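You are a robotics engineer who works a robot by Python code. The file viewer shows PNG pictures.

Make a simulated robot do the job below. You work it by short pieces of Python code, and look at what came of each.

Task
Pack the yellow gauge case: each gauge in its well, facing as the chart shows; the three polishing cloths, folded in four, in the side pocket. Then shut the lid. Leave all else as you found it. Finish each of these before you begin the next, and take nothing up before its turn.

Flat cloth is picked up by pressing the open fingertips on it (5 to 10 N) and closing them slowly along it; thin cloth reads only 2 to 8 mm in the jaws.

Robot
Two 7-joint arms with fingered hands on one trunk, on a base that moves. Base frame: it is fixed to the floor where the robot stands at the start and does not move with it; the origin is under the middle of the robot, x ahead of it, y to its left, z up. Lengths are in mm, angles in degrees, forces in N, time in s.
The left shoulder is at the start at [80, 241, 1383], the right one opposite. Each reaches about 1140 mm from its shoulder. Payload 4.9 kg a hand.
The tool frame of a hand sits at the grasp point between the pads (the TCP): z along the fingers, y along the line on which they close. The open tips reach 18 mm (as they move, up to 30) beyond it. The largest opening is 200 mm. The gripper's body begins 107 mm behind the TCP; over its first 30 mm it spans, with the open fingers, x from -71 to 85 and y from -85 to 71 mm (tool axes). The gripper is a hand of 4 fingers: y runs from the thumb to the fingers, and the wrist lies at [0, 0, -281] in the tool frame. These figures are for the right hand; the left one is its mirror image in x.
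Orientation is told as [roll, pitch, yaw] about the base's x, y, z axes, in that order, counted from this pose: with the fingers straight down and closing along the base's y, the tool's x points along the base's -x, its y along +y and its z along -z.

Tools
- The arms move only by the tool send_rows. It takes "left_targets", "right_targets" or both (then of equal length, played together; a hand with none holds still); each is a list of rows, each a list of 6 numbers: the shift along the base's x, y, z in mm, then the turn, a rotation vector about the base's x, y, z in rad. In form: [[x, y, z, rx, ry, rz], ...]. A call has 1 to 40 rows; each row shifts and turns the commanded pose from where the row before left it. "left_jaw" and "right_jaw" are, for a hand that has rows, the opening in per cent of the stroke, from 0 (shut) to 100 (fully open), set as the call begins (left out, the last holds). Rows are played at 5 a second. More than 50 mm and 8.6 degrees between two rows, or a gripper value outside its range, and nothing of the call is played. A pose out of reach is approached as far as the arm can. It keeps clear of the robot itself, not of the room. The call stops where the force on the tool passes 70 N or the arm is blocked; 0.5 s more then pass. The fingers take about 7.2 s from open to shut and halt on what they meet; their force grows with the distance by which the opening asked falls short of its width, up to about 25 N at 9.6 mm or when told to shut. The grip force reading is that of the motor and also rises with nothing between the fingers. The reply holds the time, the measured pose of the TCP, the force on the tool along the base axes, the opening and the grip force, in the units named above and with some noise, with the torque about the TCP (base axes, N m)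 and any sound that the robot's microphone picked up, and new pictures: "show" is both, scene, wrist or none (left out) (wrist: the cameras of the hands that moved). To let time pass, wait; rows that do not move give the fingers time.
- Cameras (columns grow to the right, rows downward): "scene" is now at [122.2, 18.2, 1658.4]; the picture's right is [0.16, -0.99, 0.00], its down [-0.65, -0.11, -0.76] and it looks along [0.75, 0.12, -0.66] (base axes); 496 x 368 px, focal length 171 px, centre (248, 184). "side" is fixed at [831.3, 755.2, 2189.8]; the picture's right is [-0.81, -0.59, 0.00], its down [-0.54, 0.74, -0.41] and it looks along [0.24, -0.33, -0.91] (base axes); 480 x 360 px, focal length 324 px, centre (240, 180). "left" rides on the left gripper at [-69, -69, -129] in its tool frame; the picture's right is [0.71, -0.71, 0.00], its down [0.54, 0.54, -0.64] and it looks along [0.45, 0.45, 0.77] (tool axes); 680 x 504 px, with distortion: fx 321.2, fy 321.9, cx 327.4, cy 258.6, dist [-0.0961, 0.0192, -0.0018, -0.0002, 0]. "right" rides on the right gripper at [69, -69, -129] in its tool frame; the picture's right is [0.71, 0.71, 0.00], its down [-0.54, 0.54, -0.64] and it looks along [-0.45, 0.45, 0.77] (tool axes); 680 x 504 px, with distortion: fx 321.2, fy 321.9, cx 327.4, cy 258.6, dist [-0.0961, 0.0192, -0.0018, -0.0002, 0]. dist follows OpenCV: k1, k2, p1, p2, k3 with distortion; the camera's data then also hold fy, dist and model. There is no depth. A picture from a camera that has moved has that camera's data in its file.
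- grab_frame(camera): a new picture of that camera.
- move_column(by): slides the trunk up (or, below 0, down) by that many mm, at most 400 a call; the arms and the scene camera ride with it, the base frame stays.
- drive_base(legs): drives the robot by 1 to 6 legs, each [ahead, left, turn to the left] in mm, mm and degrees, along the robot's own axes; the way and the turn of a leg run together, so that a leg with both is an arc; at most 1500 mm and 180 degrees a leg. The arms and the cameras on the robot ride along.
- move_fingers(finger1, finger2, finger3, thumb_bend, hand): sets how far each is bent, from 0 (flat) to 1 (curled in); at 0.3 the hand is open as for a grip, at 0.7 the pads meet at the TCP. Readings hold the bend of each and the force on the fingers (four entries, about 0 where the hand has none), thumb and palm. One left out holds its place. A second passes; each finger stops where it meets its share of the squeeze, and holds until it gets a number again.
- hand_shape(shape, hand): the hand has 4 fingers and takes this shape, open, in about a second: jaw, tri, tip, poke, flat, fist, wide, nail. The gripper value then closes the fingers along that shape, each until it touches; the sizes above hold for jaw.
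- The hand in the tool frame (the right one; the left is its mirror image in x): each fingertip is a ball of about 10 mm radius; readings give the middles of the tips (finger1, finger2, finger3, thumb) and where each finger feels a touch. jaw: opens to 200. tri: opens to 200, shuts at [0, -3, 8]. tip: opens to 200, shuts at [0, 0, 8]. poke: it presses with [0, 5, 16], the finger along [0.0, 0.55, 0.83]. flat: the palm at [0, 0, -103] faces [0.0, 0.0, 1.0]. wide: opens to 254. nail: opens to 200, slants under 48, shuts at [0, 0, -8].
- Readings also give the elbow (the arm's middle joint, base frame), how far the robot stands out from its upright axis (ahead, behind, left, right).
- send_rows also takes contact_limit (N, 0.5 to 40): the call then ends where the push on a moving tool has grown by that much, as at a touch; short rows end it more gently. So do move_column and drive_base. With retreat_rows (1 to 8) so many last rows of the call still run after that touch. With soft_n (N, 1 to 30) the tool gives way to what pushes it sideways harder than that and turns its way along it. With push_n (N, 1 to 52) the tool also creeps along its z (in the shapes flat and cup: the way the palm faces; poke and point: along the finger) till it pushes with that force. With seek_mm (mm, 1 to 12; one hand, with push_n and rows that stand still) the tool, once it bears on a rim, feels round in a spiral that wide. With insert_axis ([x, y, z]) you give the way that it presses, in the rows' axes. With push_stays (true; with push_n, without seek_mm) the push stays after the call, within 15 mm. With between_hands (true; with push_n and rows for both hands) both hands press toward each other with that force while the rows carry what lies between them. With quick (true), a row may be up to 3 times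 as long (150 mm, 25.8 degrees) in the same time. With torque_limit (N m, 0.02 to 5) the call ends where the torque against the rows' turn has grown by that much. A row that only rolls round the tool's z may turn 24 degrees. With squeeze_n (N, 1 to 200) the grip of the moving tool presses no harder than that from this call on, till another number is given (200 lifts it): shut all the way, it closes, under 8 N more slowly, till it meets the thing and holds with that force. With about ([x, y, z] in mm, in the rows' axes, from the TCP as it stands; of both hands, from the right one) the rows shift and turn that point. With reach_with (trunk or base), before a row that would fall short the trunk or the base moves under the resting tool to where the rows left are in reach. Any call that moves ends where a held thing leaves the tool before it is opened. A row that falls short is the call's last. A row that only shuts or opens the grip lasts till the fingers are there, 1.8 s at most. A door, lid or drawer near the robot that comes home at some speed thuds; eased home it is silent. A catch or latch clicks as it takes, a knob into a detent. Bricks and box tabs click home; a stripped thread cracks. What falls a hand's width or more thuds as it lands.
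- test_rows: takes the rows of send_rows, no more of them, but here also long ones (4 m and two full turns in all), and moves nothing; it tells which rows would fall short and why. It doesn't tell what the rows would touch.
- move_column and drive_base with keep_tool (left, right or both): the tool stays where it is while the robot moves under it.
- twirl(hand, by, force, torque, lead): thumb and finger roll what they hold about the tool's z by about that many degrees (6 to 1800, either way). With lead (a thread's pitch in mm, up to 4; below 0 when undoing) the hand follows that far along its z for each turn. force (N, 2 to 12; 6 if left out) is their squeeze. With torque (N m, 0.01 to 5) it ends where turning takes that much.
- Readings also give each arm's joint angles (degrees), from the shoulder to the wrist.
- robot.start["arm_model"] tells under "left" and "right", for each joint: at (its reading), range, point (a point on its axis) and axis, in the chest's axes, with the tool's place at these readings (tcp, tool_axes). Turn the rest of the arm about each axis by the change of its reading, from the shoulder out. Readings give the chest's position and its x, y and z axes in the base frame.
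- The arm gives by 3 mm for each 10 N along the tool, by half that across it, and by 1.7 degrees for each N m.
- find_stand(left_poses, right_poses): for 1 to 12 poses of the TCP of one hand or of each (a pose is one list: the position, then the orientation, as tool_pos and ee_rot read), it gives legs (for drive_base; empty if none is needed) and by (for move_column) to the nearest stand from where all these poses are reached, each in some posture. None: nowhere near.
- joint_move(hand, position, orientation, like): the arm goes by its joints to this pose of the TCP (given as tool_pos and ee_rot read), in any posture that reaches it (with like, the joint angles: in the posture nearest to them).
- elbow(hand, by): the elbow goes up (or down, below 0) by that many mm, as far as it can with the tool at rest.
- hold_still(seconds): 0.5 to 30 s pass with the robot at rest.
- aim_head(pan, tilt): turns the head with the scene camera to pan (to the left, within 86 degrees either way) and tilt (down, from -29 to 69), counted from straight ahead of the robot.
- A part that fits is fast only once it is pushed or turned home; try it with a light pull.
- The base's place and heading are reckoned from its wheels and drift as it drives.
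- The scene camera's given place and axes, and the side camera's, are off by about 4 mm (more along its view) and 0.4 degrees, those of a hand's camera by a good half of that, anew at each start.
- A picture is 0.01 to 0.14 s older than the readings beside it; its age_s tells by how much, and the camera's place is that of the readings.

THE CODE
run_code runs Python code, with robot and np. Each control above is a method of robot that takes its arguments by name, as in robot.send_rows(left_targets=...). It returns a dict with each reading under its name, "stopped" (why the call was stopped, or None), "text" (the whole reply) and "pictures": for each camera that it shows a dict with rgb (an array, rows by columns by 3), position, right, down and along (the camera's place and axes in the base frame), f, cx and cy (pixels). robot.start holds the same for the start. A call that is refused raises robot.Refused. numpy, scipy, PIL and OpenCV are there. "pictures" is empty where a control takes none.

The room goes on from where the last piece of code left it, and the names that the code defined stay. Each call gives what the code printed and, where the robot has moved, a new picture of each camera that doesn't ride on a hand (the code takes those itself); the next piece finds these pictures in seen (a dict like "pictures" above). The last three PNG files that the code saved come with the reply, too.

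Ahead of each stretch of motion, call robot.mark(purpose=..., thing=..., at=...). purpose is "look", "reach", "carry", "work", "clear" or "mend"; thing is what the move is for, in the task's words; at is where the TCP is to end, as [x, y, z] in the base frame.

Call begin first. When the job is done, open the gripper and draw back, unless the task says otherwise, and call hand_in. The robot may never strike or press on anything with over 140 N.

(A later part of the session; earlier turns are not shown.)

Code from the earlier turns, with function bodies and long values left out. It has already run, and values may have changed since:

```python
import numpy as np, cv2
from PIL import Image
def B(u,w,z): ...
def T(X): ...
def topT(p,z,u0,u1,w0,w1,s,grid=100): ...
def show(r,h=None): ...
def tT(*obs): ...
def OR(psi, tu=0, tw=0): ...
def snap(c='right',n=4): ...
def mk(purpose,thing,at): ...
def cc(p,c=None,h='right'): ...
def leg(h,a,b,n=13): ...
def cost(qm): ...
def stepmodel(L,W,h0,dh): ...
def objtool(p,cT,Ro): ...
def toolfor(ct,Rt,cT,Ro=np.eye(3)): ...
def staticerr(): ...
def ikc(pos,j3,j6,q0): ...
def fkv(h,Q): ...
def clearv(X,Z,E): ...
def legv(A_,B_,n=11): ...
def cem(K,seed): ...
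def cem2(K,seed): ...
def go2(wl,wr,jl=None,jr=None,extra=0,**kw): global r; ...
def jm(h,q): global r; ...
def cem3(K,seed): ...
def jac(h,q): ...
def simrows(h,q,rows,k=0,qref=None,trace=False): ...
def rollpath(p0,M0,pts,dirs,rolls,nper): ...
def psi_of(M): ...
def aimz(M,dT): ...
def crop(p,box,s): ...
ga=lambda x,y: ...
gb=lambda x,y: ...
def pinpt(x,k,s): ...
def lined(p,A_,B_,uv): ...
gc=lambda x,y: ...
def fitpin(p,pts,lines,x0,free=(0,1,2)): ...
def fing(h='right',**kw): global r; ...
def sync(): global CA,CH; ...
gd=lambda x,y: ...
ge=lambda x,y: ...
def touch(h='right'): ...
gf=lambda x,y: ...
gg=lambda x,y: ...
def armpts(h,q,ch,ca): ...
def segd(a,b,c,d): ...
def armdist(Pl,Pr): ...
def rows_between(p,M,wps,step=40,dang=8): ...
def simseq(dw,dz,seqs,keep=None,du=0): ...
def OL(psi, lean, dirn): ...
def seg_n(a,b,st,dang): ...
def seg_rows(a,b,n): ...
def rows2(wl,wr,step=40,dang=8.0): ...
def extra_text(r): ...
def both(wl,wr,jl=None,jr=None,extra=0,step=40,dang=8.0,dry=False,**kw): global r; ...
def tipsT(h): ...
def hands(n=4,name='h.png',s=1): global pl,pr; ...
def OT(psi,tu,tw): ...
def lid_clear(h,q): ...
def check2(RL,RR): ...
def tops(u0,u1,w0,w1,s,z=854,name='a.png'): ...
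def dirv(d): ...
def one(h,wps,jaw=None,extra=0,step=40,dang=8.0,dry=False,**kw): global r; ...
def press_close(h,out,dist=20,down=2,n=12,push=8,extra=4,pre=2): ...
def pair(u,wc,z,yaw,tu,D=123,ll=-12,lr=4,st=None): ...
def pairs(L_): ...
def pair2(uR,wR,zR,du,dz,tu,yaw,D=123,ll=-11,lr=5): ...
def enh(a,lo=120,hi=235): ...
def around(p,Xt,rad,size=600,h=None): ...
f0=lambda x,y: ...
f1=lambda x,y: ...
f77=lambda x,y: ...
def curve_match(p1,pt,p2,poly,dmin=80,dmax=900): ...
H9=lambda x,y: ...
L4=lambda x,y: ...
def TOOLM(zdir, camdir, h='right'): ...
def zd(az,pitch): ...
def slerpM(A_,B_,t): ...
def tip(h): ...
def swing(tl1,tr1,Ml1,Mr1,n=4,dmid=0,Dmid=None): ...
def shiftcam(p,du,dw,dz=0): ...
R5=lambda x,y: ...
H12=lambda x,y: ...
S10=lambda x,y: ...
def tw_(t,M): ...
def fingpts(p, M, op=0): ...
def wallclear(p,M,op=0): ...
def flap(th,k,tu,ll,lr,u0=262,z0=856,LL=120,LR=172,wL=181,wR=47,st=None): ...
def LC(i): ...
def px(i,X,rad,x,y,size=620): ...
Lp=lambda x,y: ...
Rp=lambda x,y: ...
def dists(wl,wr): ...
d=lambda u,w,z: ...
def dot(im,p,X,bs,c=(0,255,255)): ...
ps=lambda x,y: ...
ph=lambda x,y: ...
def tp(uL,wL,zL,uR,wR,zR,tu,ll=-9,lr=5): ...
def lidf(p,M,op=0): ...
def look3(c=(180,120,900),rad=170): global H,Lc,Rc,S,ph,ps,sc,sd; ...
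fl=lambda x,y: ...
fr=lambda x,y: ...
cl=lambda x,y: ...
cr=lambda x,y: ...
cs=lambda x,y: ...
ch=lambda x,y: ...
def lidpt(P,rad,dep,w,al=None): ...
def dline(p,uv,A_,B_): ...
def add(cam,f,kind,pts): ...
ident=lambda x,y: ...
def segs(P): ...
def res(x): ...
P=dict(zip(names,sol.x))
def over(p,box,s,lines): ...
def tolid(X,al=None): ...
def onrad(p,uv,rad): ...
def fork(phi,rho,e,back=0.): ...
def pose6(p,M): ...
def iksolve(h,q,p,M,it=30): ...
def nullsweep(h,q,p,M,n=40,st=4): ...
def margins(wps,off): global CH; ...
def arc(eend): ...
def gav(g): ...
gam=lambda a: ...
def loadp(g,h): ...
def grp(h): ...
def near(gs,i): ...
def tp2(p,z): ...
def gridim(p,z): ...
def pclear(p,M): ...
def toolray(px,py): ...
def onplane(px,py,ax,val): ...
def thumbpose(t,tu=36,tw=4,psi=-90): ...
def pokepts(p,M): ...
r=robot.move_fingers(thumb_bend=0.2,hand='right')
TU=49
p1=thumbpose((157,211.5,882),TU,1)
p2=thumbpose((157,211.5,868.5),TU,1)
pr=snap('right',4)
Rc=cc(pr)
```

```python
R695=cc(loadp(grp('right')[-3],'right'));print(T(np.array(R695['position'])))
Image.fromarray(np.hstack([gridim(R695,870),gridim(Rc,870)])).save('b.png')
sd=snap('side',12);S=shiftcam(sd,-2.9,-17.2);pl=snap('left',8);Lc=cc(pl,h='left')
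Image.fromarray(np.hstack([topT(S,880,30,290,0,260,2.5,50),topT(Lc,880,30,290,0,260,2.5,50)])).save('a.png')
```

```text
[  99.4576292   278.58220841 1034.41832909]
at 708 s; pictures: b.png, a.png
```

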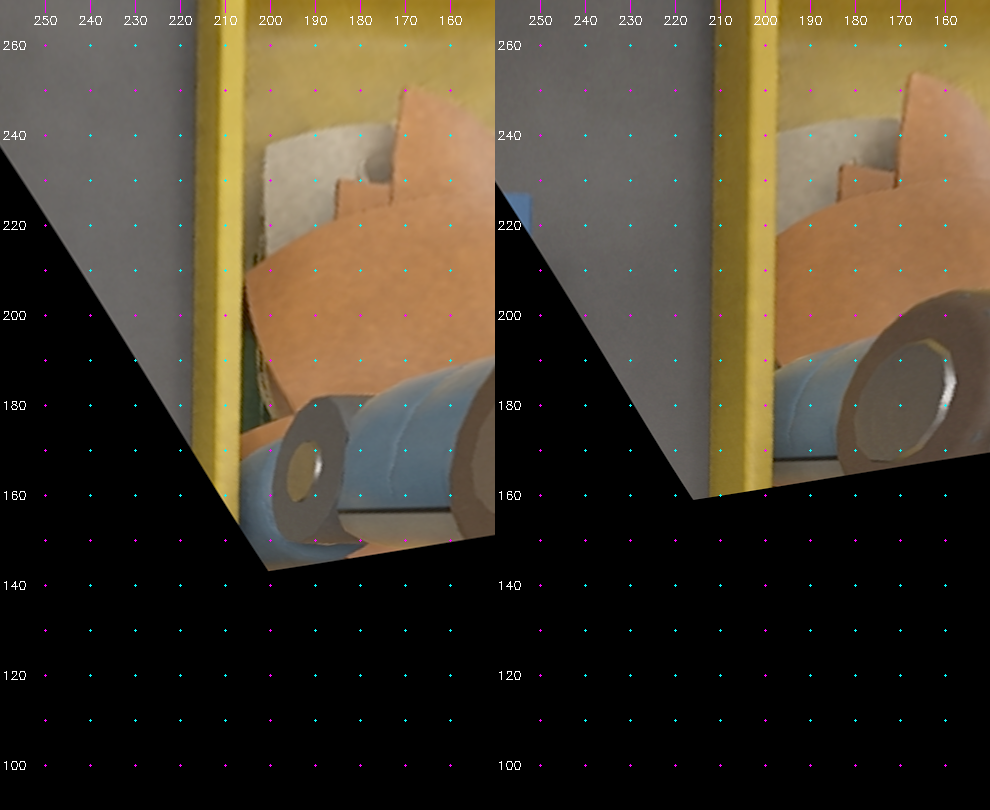

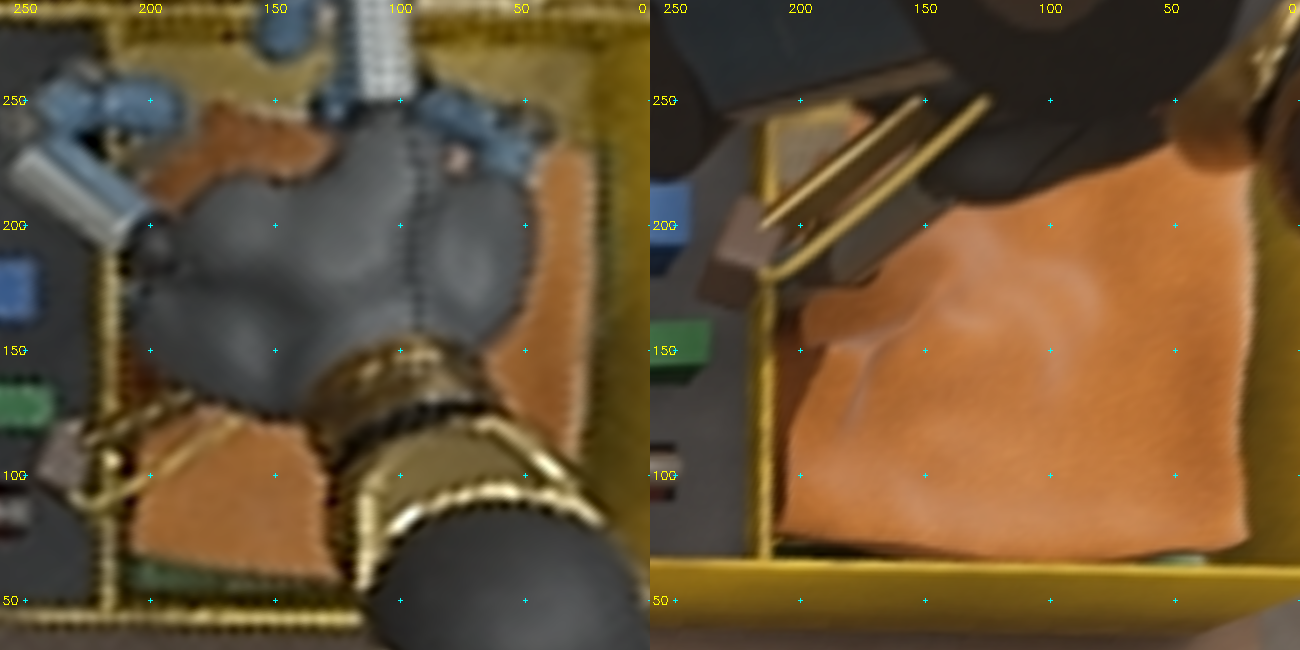

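```python
one('right',[thumbpose((203,209.5,863.5),TU+1,1)+(5,)],contact_limit=12)
print(tipsT('right'))
pr=snap('right',3);Rc=cc(pr)
Image.fromarray(np.hstack([gridim(R695,870),gridim(Rc,870)])).save('b.png')
sd=snap('side',6);S=shiftcam(sd,-2.9,-17.2);pl=snap('left',4);Lc=cc(pl,h='left')
Image.fromarray(np.hstack([topT(S,880,30,290,0,260,2.5,50),topT(Lc,880,30,290,0,260,2.5,50)])).save('a.png')
```

```text
t 709.6 stopped stopped in row 4 (right hand): the force on the tool changed by as much as was asked; the commanded pose now lies on the row's line, as far along as the tool got
right T [274.  211.3 963.3] rot [48.4, 0.9, -104.1] F [-0.9, -0.8, -1.8] open 127.2 grip 0.1 q [74.8, 38.5, -96.8, 87.2, 17.6, -38.2, 29.3]
   ff [0.0, 0.0, 0.0, 0.1, 0.0, 0.0] tips [[34.4, 0.2, -39.2], [-0.1, 34.3, -38.5], [-34.6, 0.2, -38.7], [0.3, -132.8, -3.7]] ["stopped in row 4 (right hand): the force on the tool changed by as much as was asked; the commanded pose now lies on the row's line, as far along as the tool got"]
[[ 244.6  245.1  990. ]
 [ 268.   210.3 1014.5]
 [ 245.3  176.1  988.6]
 [ 183.   212.6  866.5]]
at 710 s; pictures: scene, side, b.png, a.png
```

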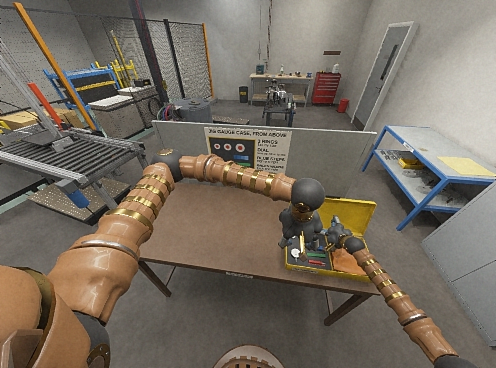

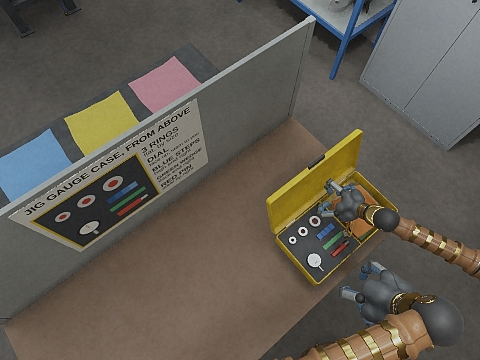

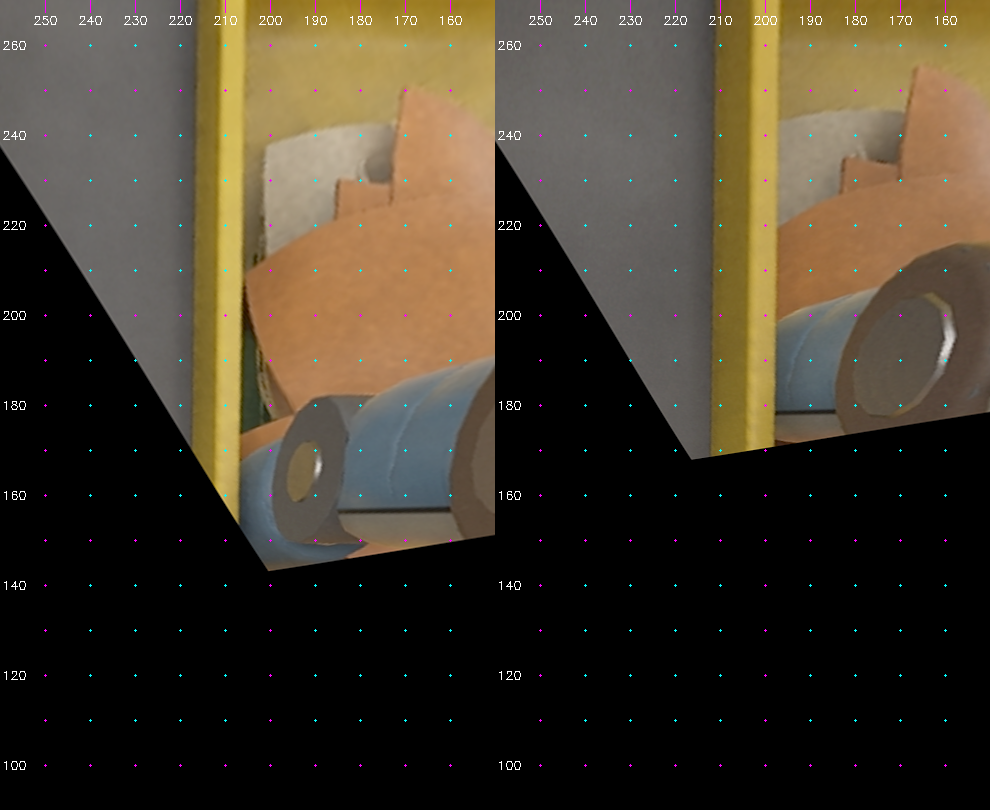

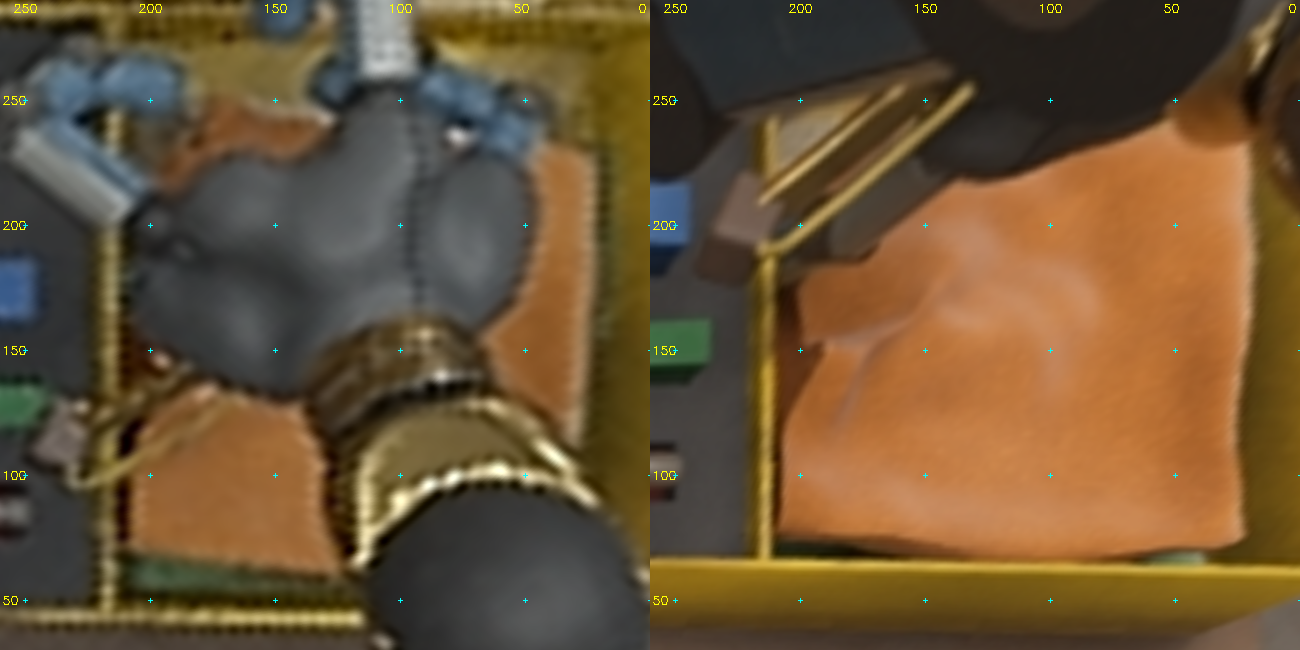

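```python
up1=thumbpose((180,212,925),48,1);up2=(B(215,190,1075),OR(-55,30,0))
one('right',[up1+(20,),up2],dry=True)
print(pclear(*up1),pclear(*up2))
mk('clear','orange polishing cloth',up2[0])
one('right',[up1+(20,),up2+(30,)])
pr=snap('right',6);Rc=cc(pr);pl=snap('left',4);Lc=cc(pl,h='left')
Image.fromarray(np.hstack([gridim(Rc,872),gridim(Lc,872)])).save('b.png')
Image.fromarray(pr['rgb']).resize((1360,1008),Image.LANCZOS).save('h.png')
```

```text
rows 8 min d 342 end L [ 17.  86. -89. 125.  72. -91.  63.] R [  72.   66. -104.  103.   44.  -59.    7.] J4 range 125.0 125.0 90.0 103.0
lid L [375, 375, 375, 375, 375, 375, 375, 375]
lid R [22, 26, 33, 47, 59, 69, 80, 92]
['every row is in reach']
{'front': (208, 114), 'right': (166, 194), 'part': (122, 10), 'gauges': (109, 29), 'back': (113, 87), 'lidface': 56, 'others zmin': 1034} {'front': (188, 114), 'right': (231, 137), 'part': (163, 149), 'gauges': (151, 159), 'back': (186, 176), 'lidface': 108, 'others zmin': 1077}
t 710.9 stopped stopped in row 4 (right hand): the held thing left the tool; the commanded pose is now the measured one
right T [ 266.2  209.  1026.6] rot [47.3, -1.4, -101.1] F [1.4, -0.5, -4.9] open 127.0 grip 0.1 q [76.8, 43.9, -97.8, 96.2, 22.0, -45.4, 27.5]
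   ff [0.0, 0.0, 0.1, 0.1, 0.1, 0.0] tips [[34.4, 0.2, -39.2], [-0.1, 34.3, -38.5], [-34.6, 0.2, -38.7], [0.3, -132.8, -3.7]] ['stopped in row 4 (right hand): the held thing left the tool; the commanded pose is now the measured one']
at 711 s; pictures: scene, side, b.png, h.png
```

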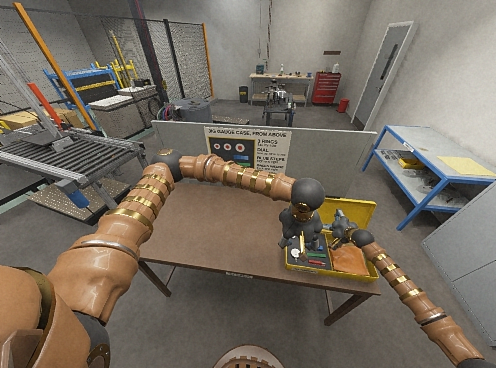

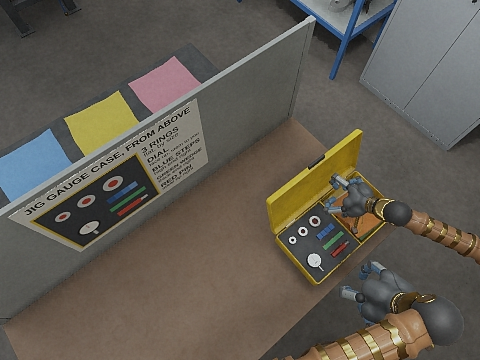

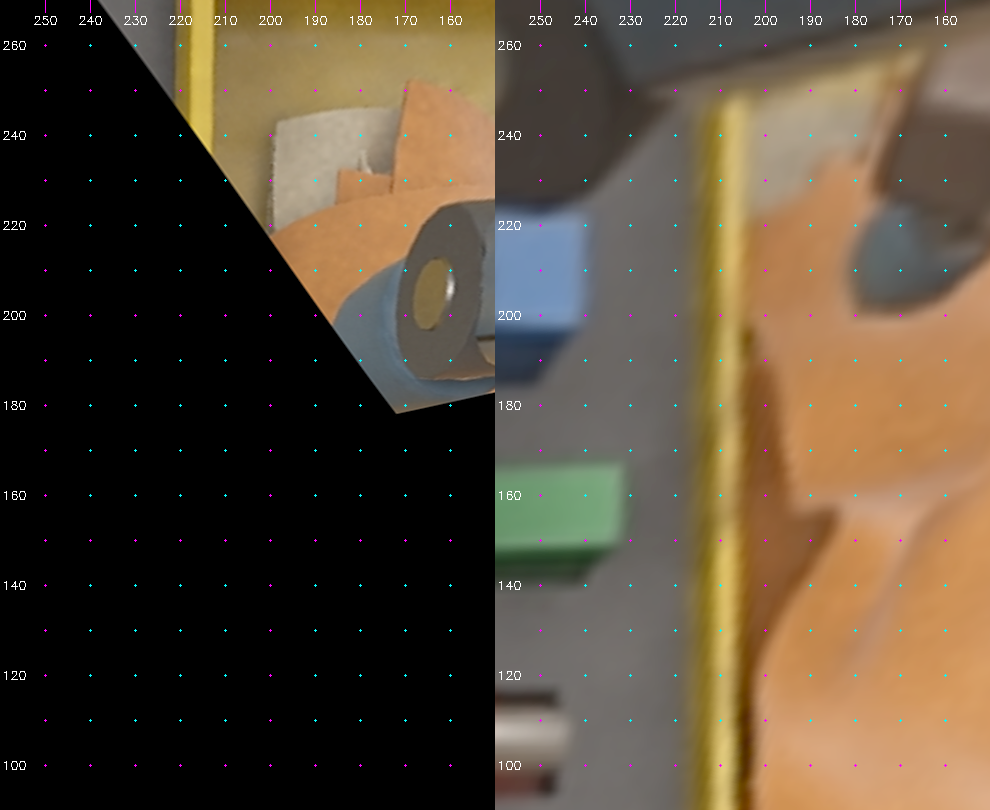

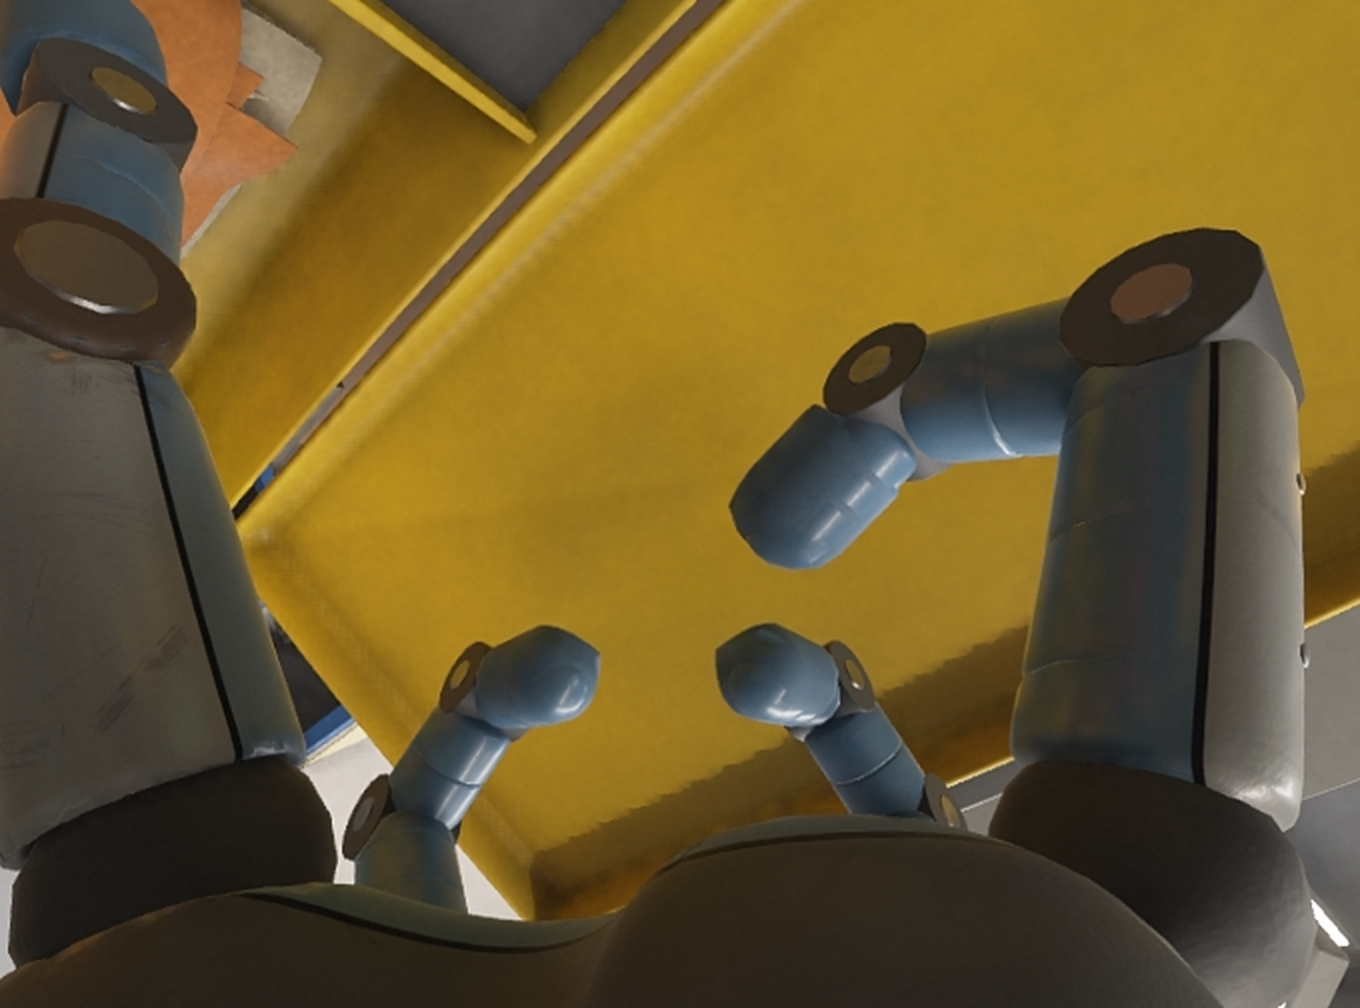

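```python
up2=(B(180,185,1085),OR(-55,16,0))
print(pclear(*up2))
mk('clear','orange polishing cloth',up2[0])
one('right',[up2+(30,)],dang=8)
pr=snap('right',6);Rc=cc(pr);pl=snap('left',4);Lc=cc(pl,h='left')
Image.fromarray(np.hstack([gridim(Rc,872),gridim(Lc,872)])).save('b.png')
Image.fromarray(pr['rgb']).resize((1360,1008),Image.LANCZOS).save('h.png')
```

```text
{'front': (197, 130), 'right': (233, 160), 'part': (184, 178), 'gauges': (172, 184), 'back': (205, 232), 'lidface': 122, 'others zmin': 1098}
t 712.6 stopped None
right T [ 179.7  185.  1085.3] rot [13.6, -8.9, -70.5] F [0.9, 0.6, -2.8] open 127.0 grip 0.1 q [69.0, 70.7, -102.2, 101.3, 58.7, -69.0, 2.5]
   ff [0.0, 0.0, 0.0, 0.1, 0.0, 0.1] tips [[34.4, 0.2, -39.2], [-0.1, 34.3, -38.5], [-34.6, 0.2, -38.7], [0.3, -132.8, -3.7]] []
at 713 s; pictures: scene, side, b.png, h.png
```

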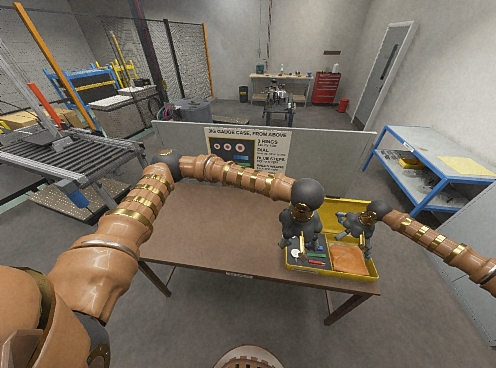

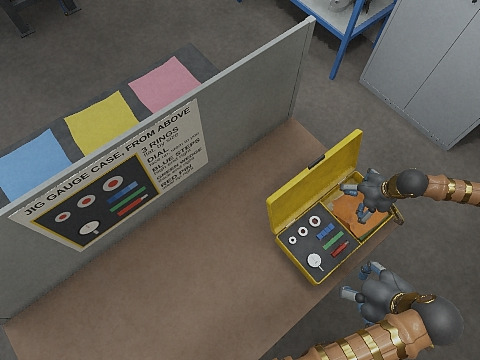

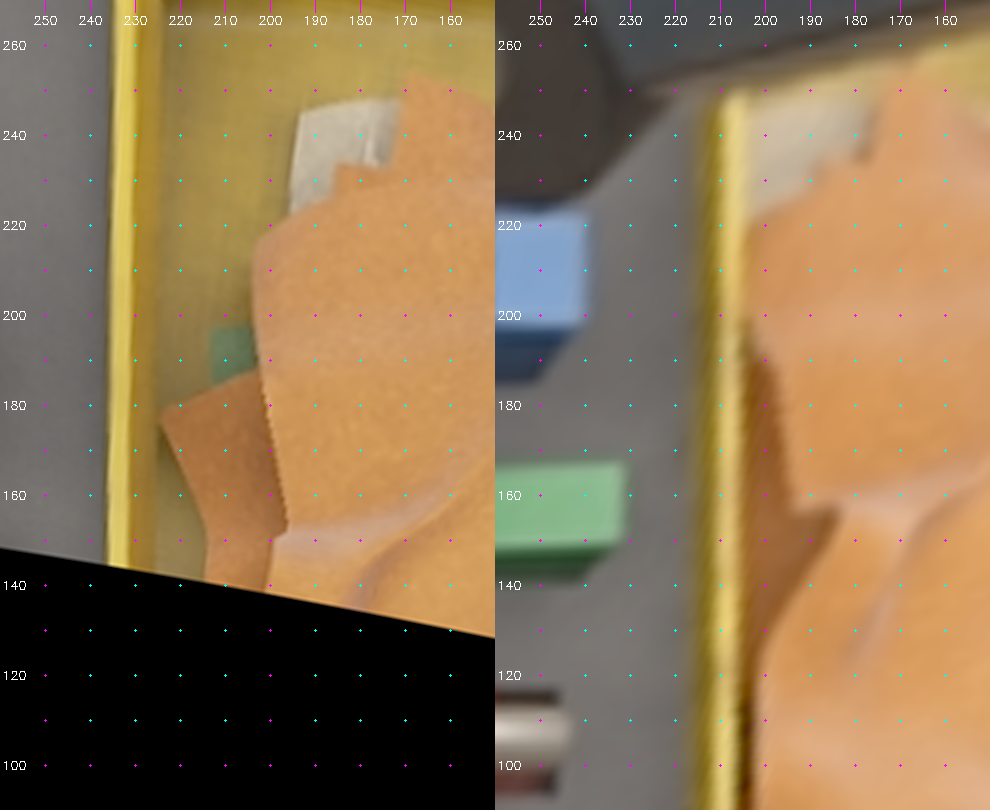

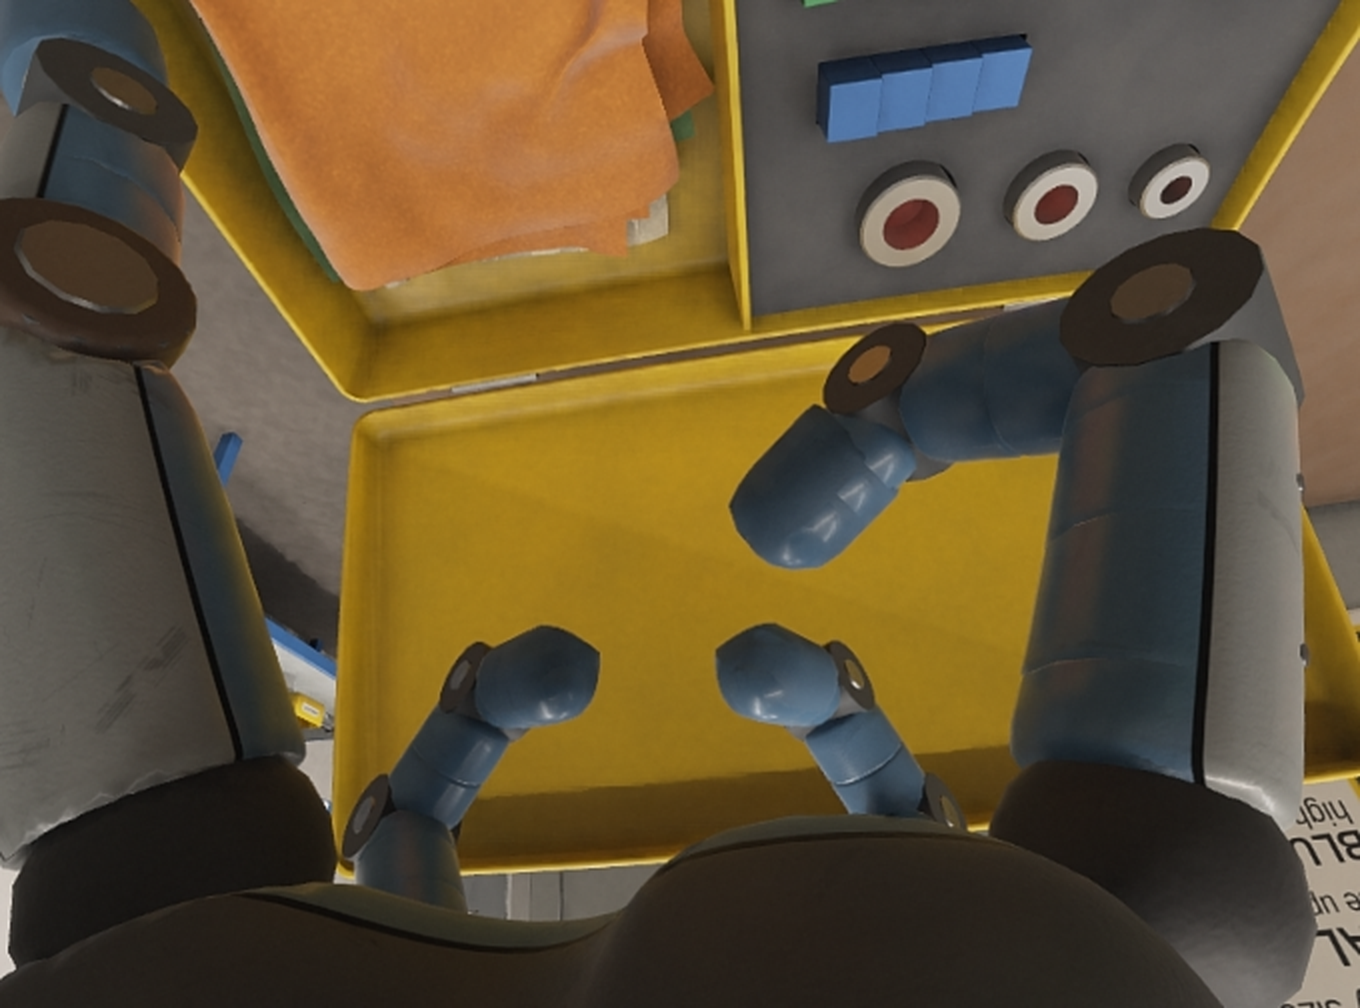

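```python
TB=np.array(r['right_fingertips'][3]);TU=50
q0=thumbpose((168,211,935),TU-3,1);q1=thumbpose((170,210.5,880),TU,1);q2=thumbpose((170,210.5,864.3),TU,1)
mk('reach','orange polishing cloth',q2[0])
one('right',[q0+(30,),q1+(18,),thumbpose((170,210.5,869),TU,1)+(6,),q2+(2.5,)],extra=1)
print(tipsT('right'))
```

```text
t 715.5 stopped None
right T [257.9 209.9 965.3] rot [49.7, 0.8, -103.9] F [1.4, -2.2, 0.3] open 126.4 grip 0.2 q [78.8, 38.4, -100.3, 89.9, 15.7, -37.1, 30.5]
   ff [0.1, 0.0, 0.0, 0.0, 0.1, 0.0] tips [[34.4, 0.2, -39.2], [-0.1, 34.3, -38.5], [-34.6, 0.2, -38.7], [-0.5, -131.8, -2.1]] []
[[ 227.8  243.7  991.3]
 [ 250.7  209.1 1016.4]
 [ 228.8  174.7  990. ]
 [ 171.   210.1  866.1]]
at 715 s; pictures: scene, side
```

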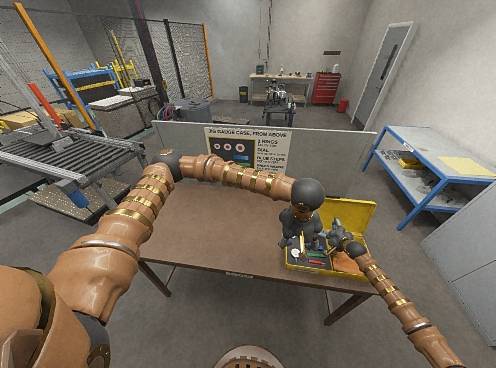

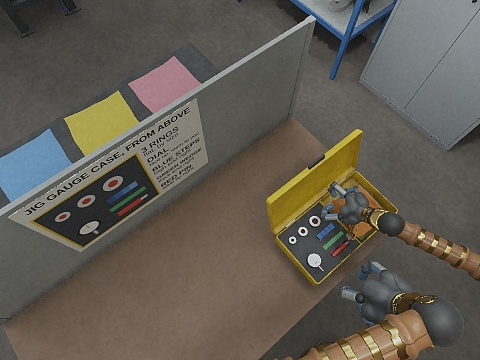

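```python
q3=thumbpose((190,211.5,864.3),TU+0.5,1);q4=thumbpose((208,211.5,864.3),TU+1,1)
print(pclear(*q4))
mk('work','orange polishing cloth',q4[0])
one('right',[q3+(4,),q4+(4,)],contact_limit=14)
print(tipsT('right'))
pr=snap('right',2);Rc=cc(pr)
Image.fromarray(np.hstack([gridim(R695,870),gridim(Rc,870)])).save('b.png')
pl=snap('left',2);Lc=cc(pl,h='left')
Image.fromarray(topT(Lc,880,30,290,0,260,2.5,50)).save('a.png')
```

```text
{'front': (180, 120), 'right': (123, 188), 'part': (63, 7), 'gauges': (50, 29), 'back': (51, 59), 'lidface': 23, 'others zmin': 975}
t 717.9 stopped None
right T [294.5 210.  966.3] rot [50.2, 1.1, -103.8] F [0.0, -0.7, -1.1] open 127.8 grip 0.0 q [71.7, 39.6, -95.3, 84.3, 17.2, -35.1, 30.8]
   ff [0.1, 0.1, 0.0, 0.0, 0.1, 0.1] tips [[34.4, 0.2, -39.2], [-0.1, 34.3, -38.5], [-34.6, 0.2, -38.7], [0.7, -133.6, -4.1]] []
[[ 264.2  243.6  992.2]
 [ 286.9  208.9 1017.3]
 [ 265.3  174.7  990.6]
 [ 205.8  211.7  866.3]]
at 718 s; pictures: scene, side, b.png, a.png
```

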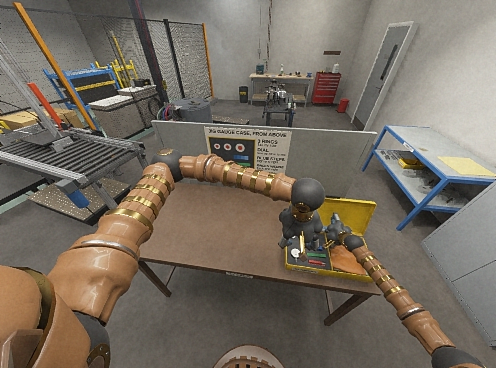

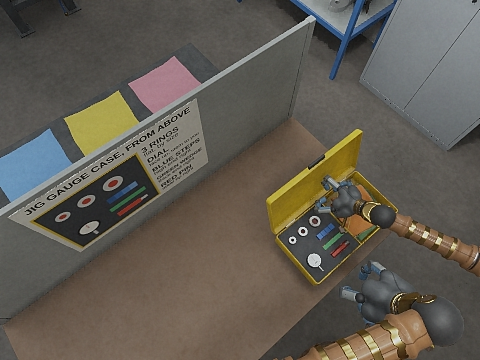

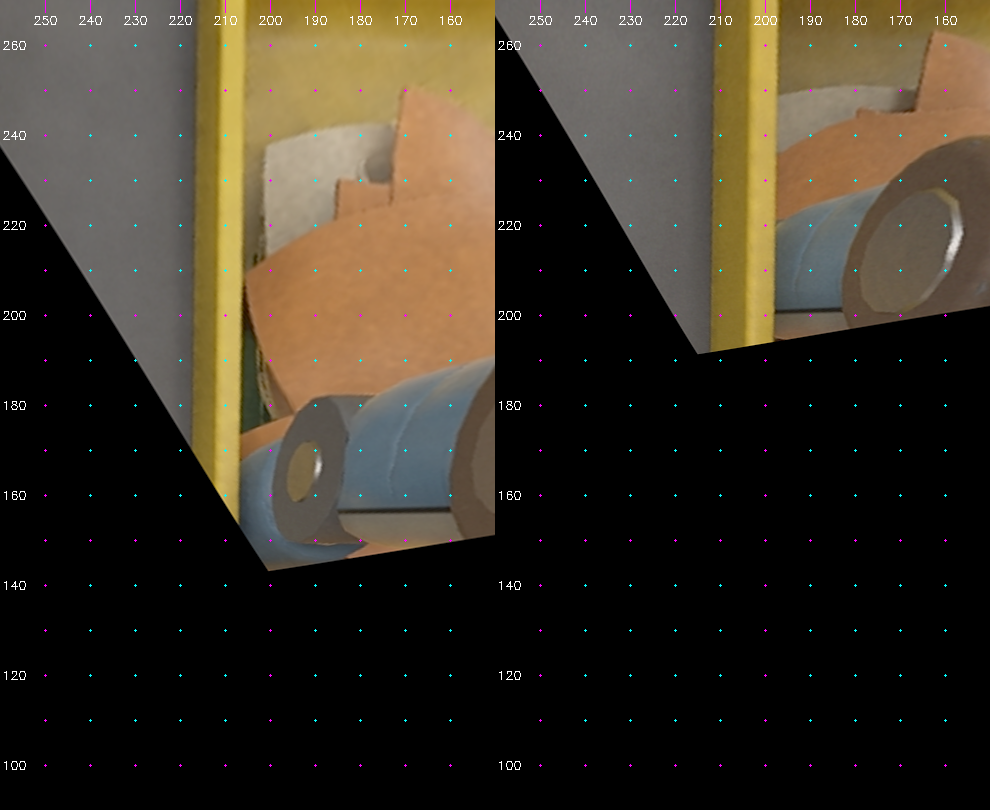

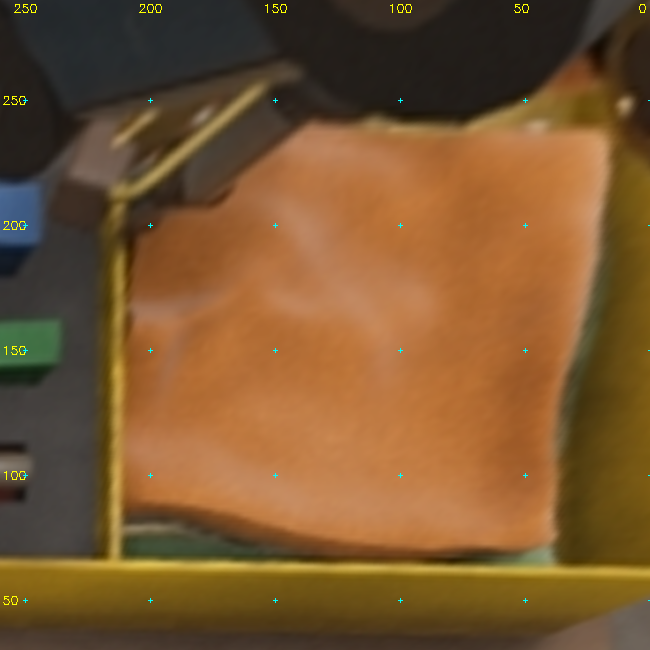

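```python
up1=thumbpose((200,212,925),50,1);up2=(B(175,200,1110),OR(-50,14,0))
mk('clear','orange polishing cloth',up2[0])
one('right',[up1+(20,),up2+(35,)])
if r['stopped']: one('right',[up2+(35,)])
pr=snap('right',6);Rc=cc(pr);pl=snap('left',6);Lc=cc(pl,h='left')
Image.fromarray(np.hstack([gridim(Rc,868),gridim(Lc,868)])).save('b.png')
Image.fromarray(pr['rgb']).resize((1360,1008),Image.LANCZOS).save('h.png')
sd=snap('side',8);S=shiftcam(sd,-2.9,-17.2)
Image.fromarray(np.hstack([topT(S,880,30,290,0,260,2.5,50),topT(Lc,880,30,290,0,260,2.5,50)])).save('a.png')
```

```text
t 719.1 stopped stopped in row 4 (right hand): the held thing left the tool; the commanded pose is now the measured one
right T [ 276.1  209.  1034.6] rot [46.2, -1.5, -100.3] F [1.2, 0.4, -3.5] open 127.0 grip 0.0 q [74.1, 47.5, -97.9, 95.4, 24.6, -45.8, 29.4]
   ff [0.0, 0.0, 0.0, 0.0, 0.1, 0.0] tips [[34.4, 0.2, -39.2], [-0.1, 34.3, -38.5], [-34.6, 0.2, -38.7], [-0.4, -133.0, -2.4]] ['stopped in row 4 (right hand): the held thing left the tool; the commanded pose is now the measured one']
t 721.0 stopped None
right T [ 175.   199.6 1111. ] rot [10.9, -8.8, -65.2] F [0.7, -0.1, -1.0] open 127.0 grip 0.1 q [66.9, 75.5, -102.7, 103.1, 63.5, -70.3, 0.6]
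   ff [0.1, 0.1, 0.0, 0.1, 0.1, 0.0] tips [[34.4, 0.2, -39.2], [-0.1, 34.3, -38.5], [-34.6, 0.2, -38.7], [-0.4, -133.0, -2.4]] []
at 721 s; pictures: scene, side, b.png, h.png, a.png
```

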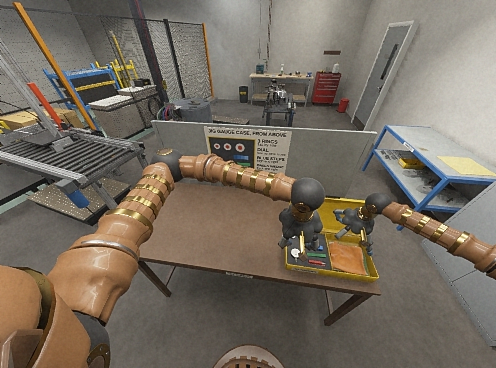

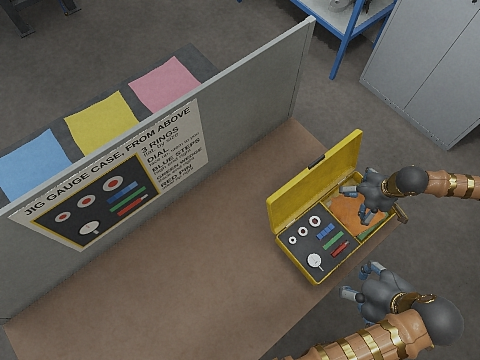

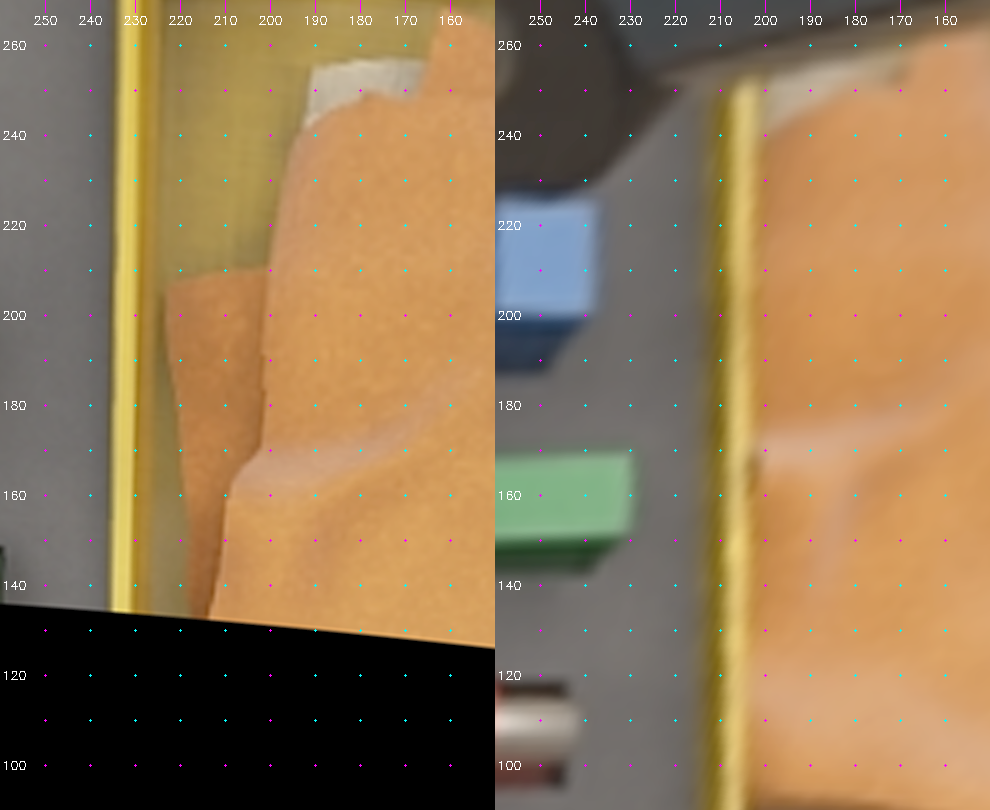

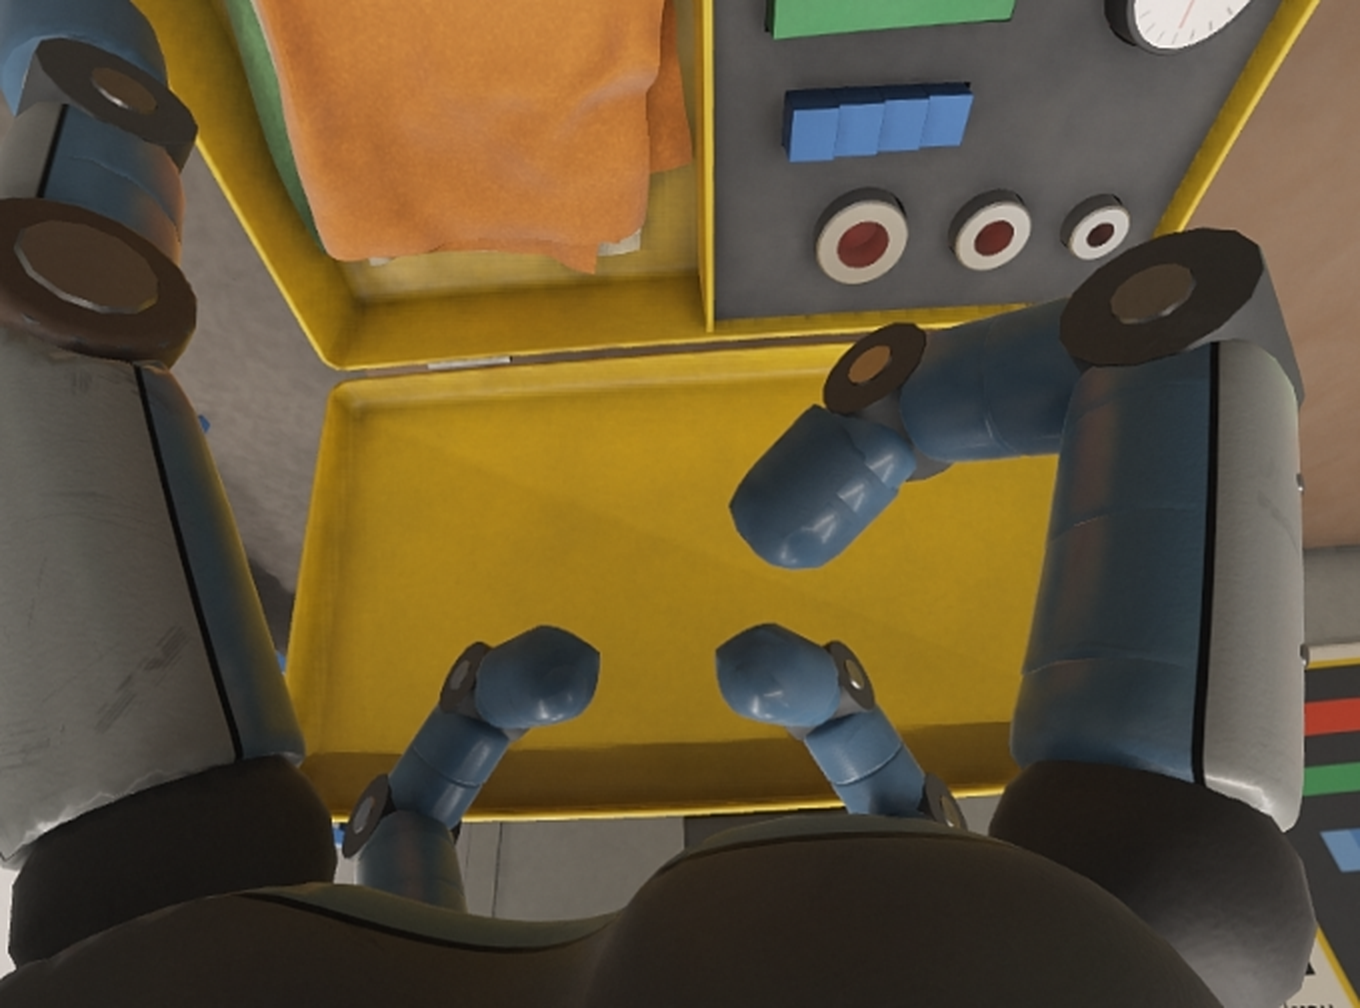

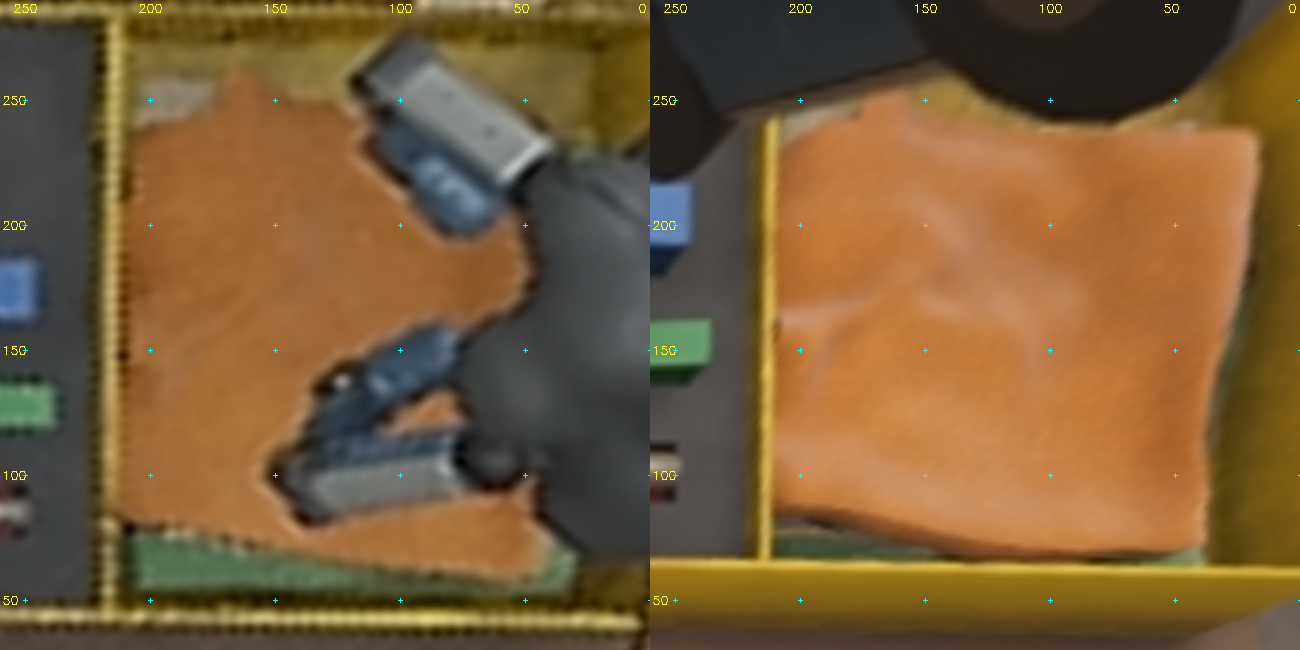

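```python
DF=48.
def eof(phi): return float(np.interp(phi,[0,15,50,85.6,110],[40,47,68,90,90]))
ARC=[(101.7,243.8),(92.6,250.4),(85.6,256),(78,255.5),(70,255.5),(60,255.5),(50,255.5),(40,255.5),(30,255.5),(22,255.5),(15,255.5),(9,255.5),(4,255.5),(0.2,255.5)]
AW=[fork(a,b,eof(a)) for a,b in ARC]
pre=fork(101.7,243.8,90,50)
Ra=(B(225,218,1195),OR(-46,7,0));Rb=(B(295,232,1222),OR(-45,2,0))
one('right',[Ra,Rb,pre]+AW,dry=True,step=48)
mk('reach','lid of the gauge case',AW[0][0])
r=robot.hand_shape(shape='jaw',hand='right');show(r,'right');print(r['right_fingertips'])
```

```text
rows 22 min d 268 end L [ 17.  86. -89. 125.  72. -91.  63.] R [ 105.   52. -139.  114.  -13.  -38.   18.] J4 range 125.0 125.0 48.0 125.0
lid L [376, 376, 376, 376, 376, 376, 376, 376, 376, 376, 376, 376, 376, 376, 376, 376, 376, 376, 376, 376, 376, 376]
lid R [120, 112, 109, 90, 79, 62, 53, 28, 3, 24, 45, 71, 100, 138, 172, 200, 221, 231, 235, 237, 235, 234]
['every row is in reach']
t 721.9 stopped None
right T [ 174.9  199.8 1110.9] rot [11.0, -8.8, -65.2] F [0.9, -0.5, -1.0] open 186.7 grip 0.0 q [66.9, 75.4, -102.7, 103.1, 63.4, -70.3, 0.7]
[[103.7, -0.2, 9.0], [0.2, 105.5, 9.7], [-105.0, 0.5, 9.4], [0.2, -110.9, 7.8]]
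at 722 s; pictures: scene, side
```

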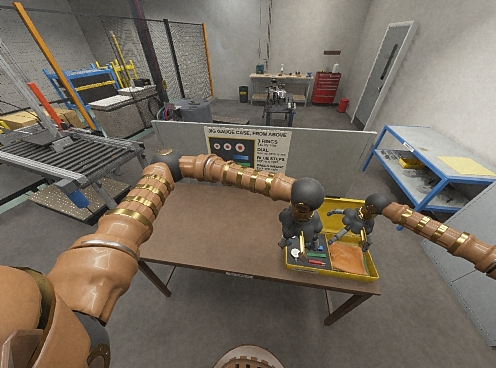

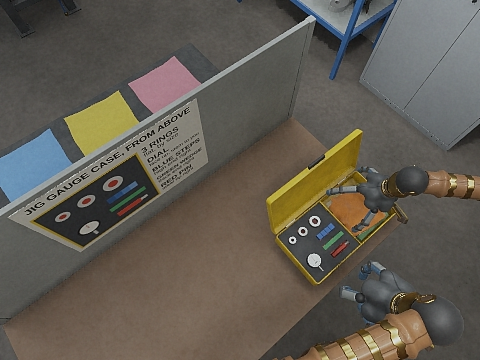

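```python
one('right',[Ra,Rb,pre],jaw=24,step=10,extra=1)
hands(6,'h.png');Rc=cc(pr);Lc=cc(pl,h='left')
print(tipsT('right'),pr['r']['right_opening'])
def liplines(r0=243,r1=258,d0=11,d1=18.5):
    W2=P['W']/2;f=lambda a,b,c:lidpt(P,a,b,W2+c);o=[]
    for s_ in (-40,40):o+=[(f(r0,d0,s_),f(r1,d0,s_)),(f(r1,d0,s_),f(r1,d1,s_))]
    o+=[(f(r0,d0,-40),f(r0,d0,40)),(f(r1,d0,-40),f(r1,d0,40)),(f(r1,d1,-40),f(r1,d1,40))];return o
Image.fromarray(over(Rc,(0,0,680,400),2,list(segs(P).values())+liplines())).save('a.png')
```

```text
t 727.7 stopped None
right T [ 361.6  237.3 1215.5] rot [0.2, 0.0, -59.3] F [-0.4, 0.3, -0.8] open 47.0 grip 0.1 q [33.2, 84.3, -91.2, 51.9, 86.1, -85.1, -26.8]
   ff [0.1, 0.0, 0.0, 0.1, 0.0, 0.0] tips [[33.6, -0.4, 7.5], [-0.6, 34.0, 9.1], [-33.5, -0.6, 8.2], [-0.2, -32.6, 8.3]] []
[[ 337.5  260.7 1208. ]
 [ 386.   261.  1206.5]
 [ 384.9  213.2 1207.3]
 [ 338.7  214.1 1207.1]] 47.0
at 728 s; pictures: scene, side, h.png, a.png
```

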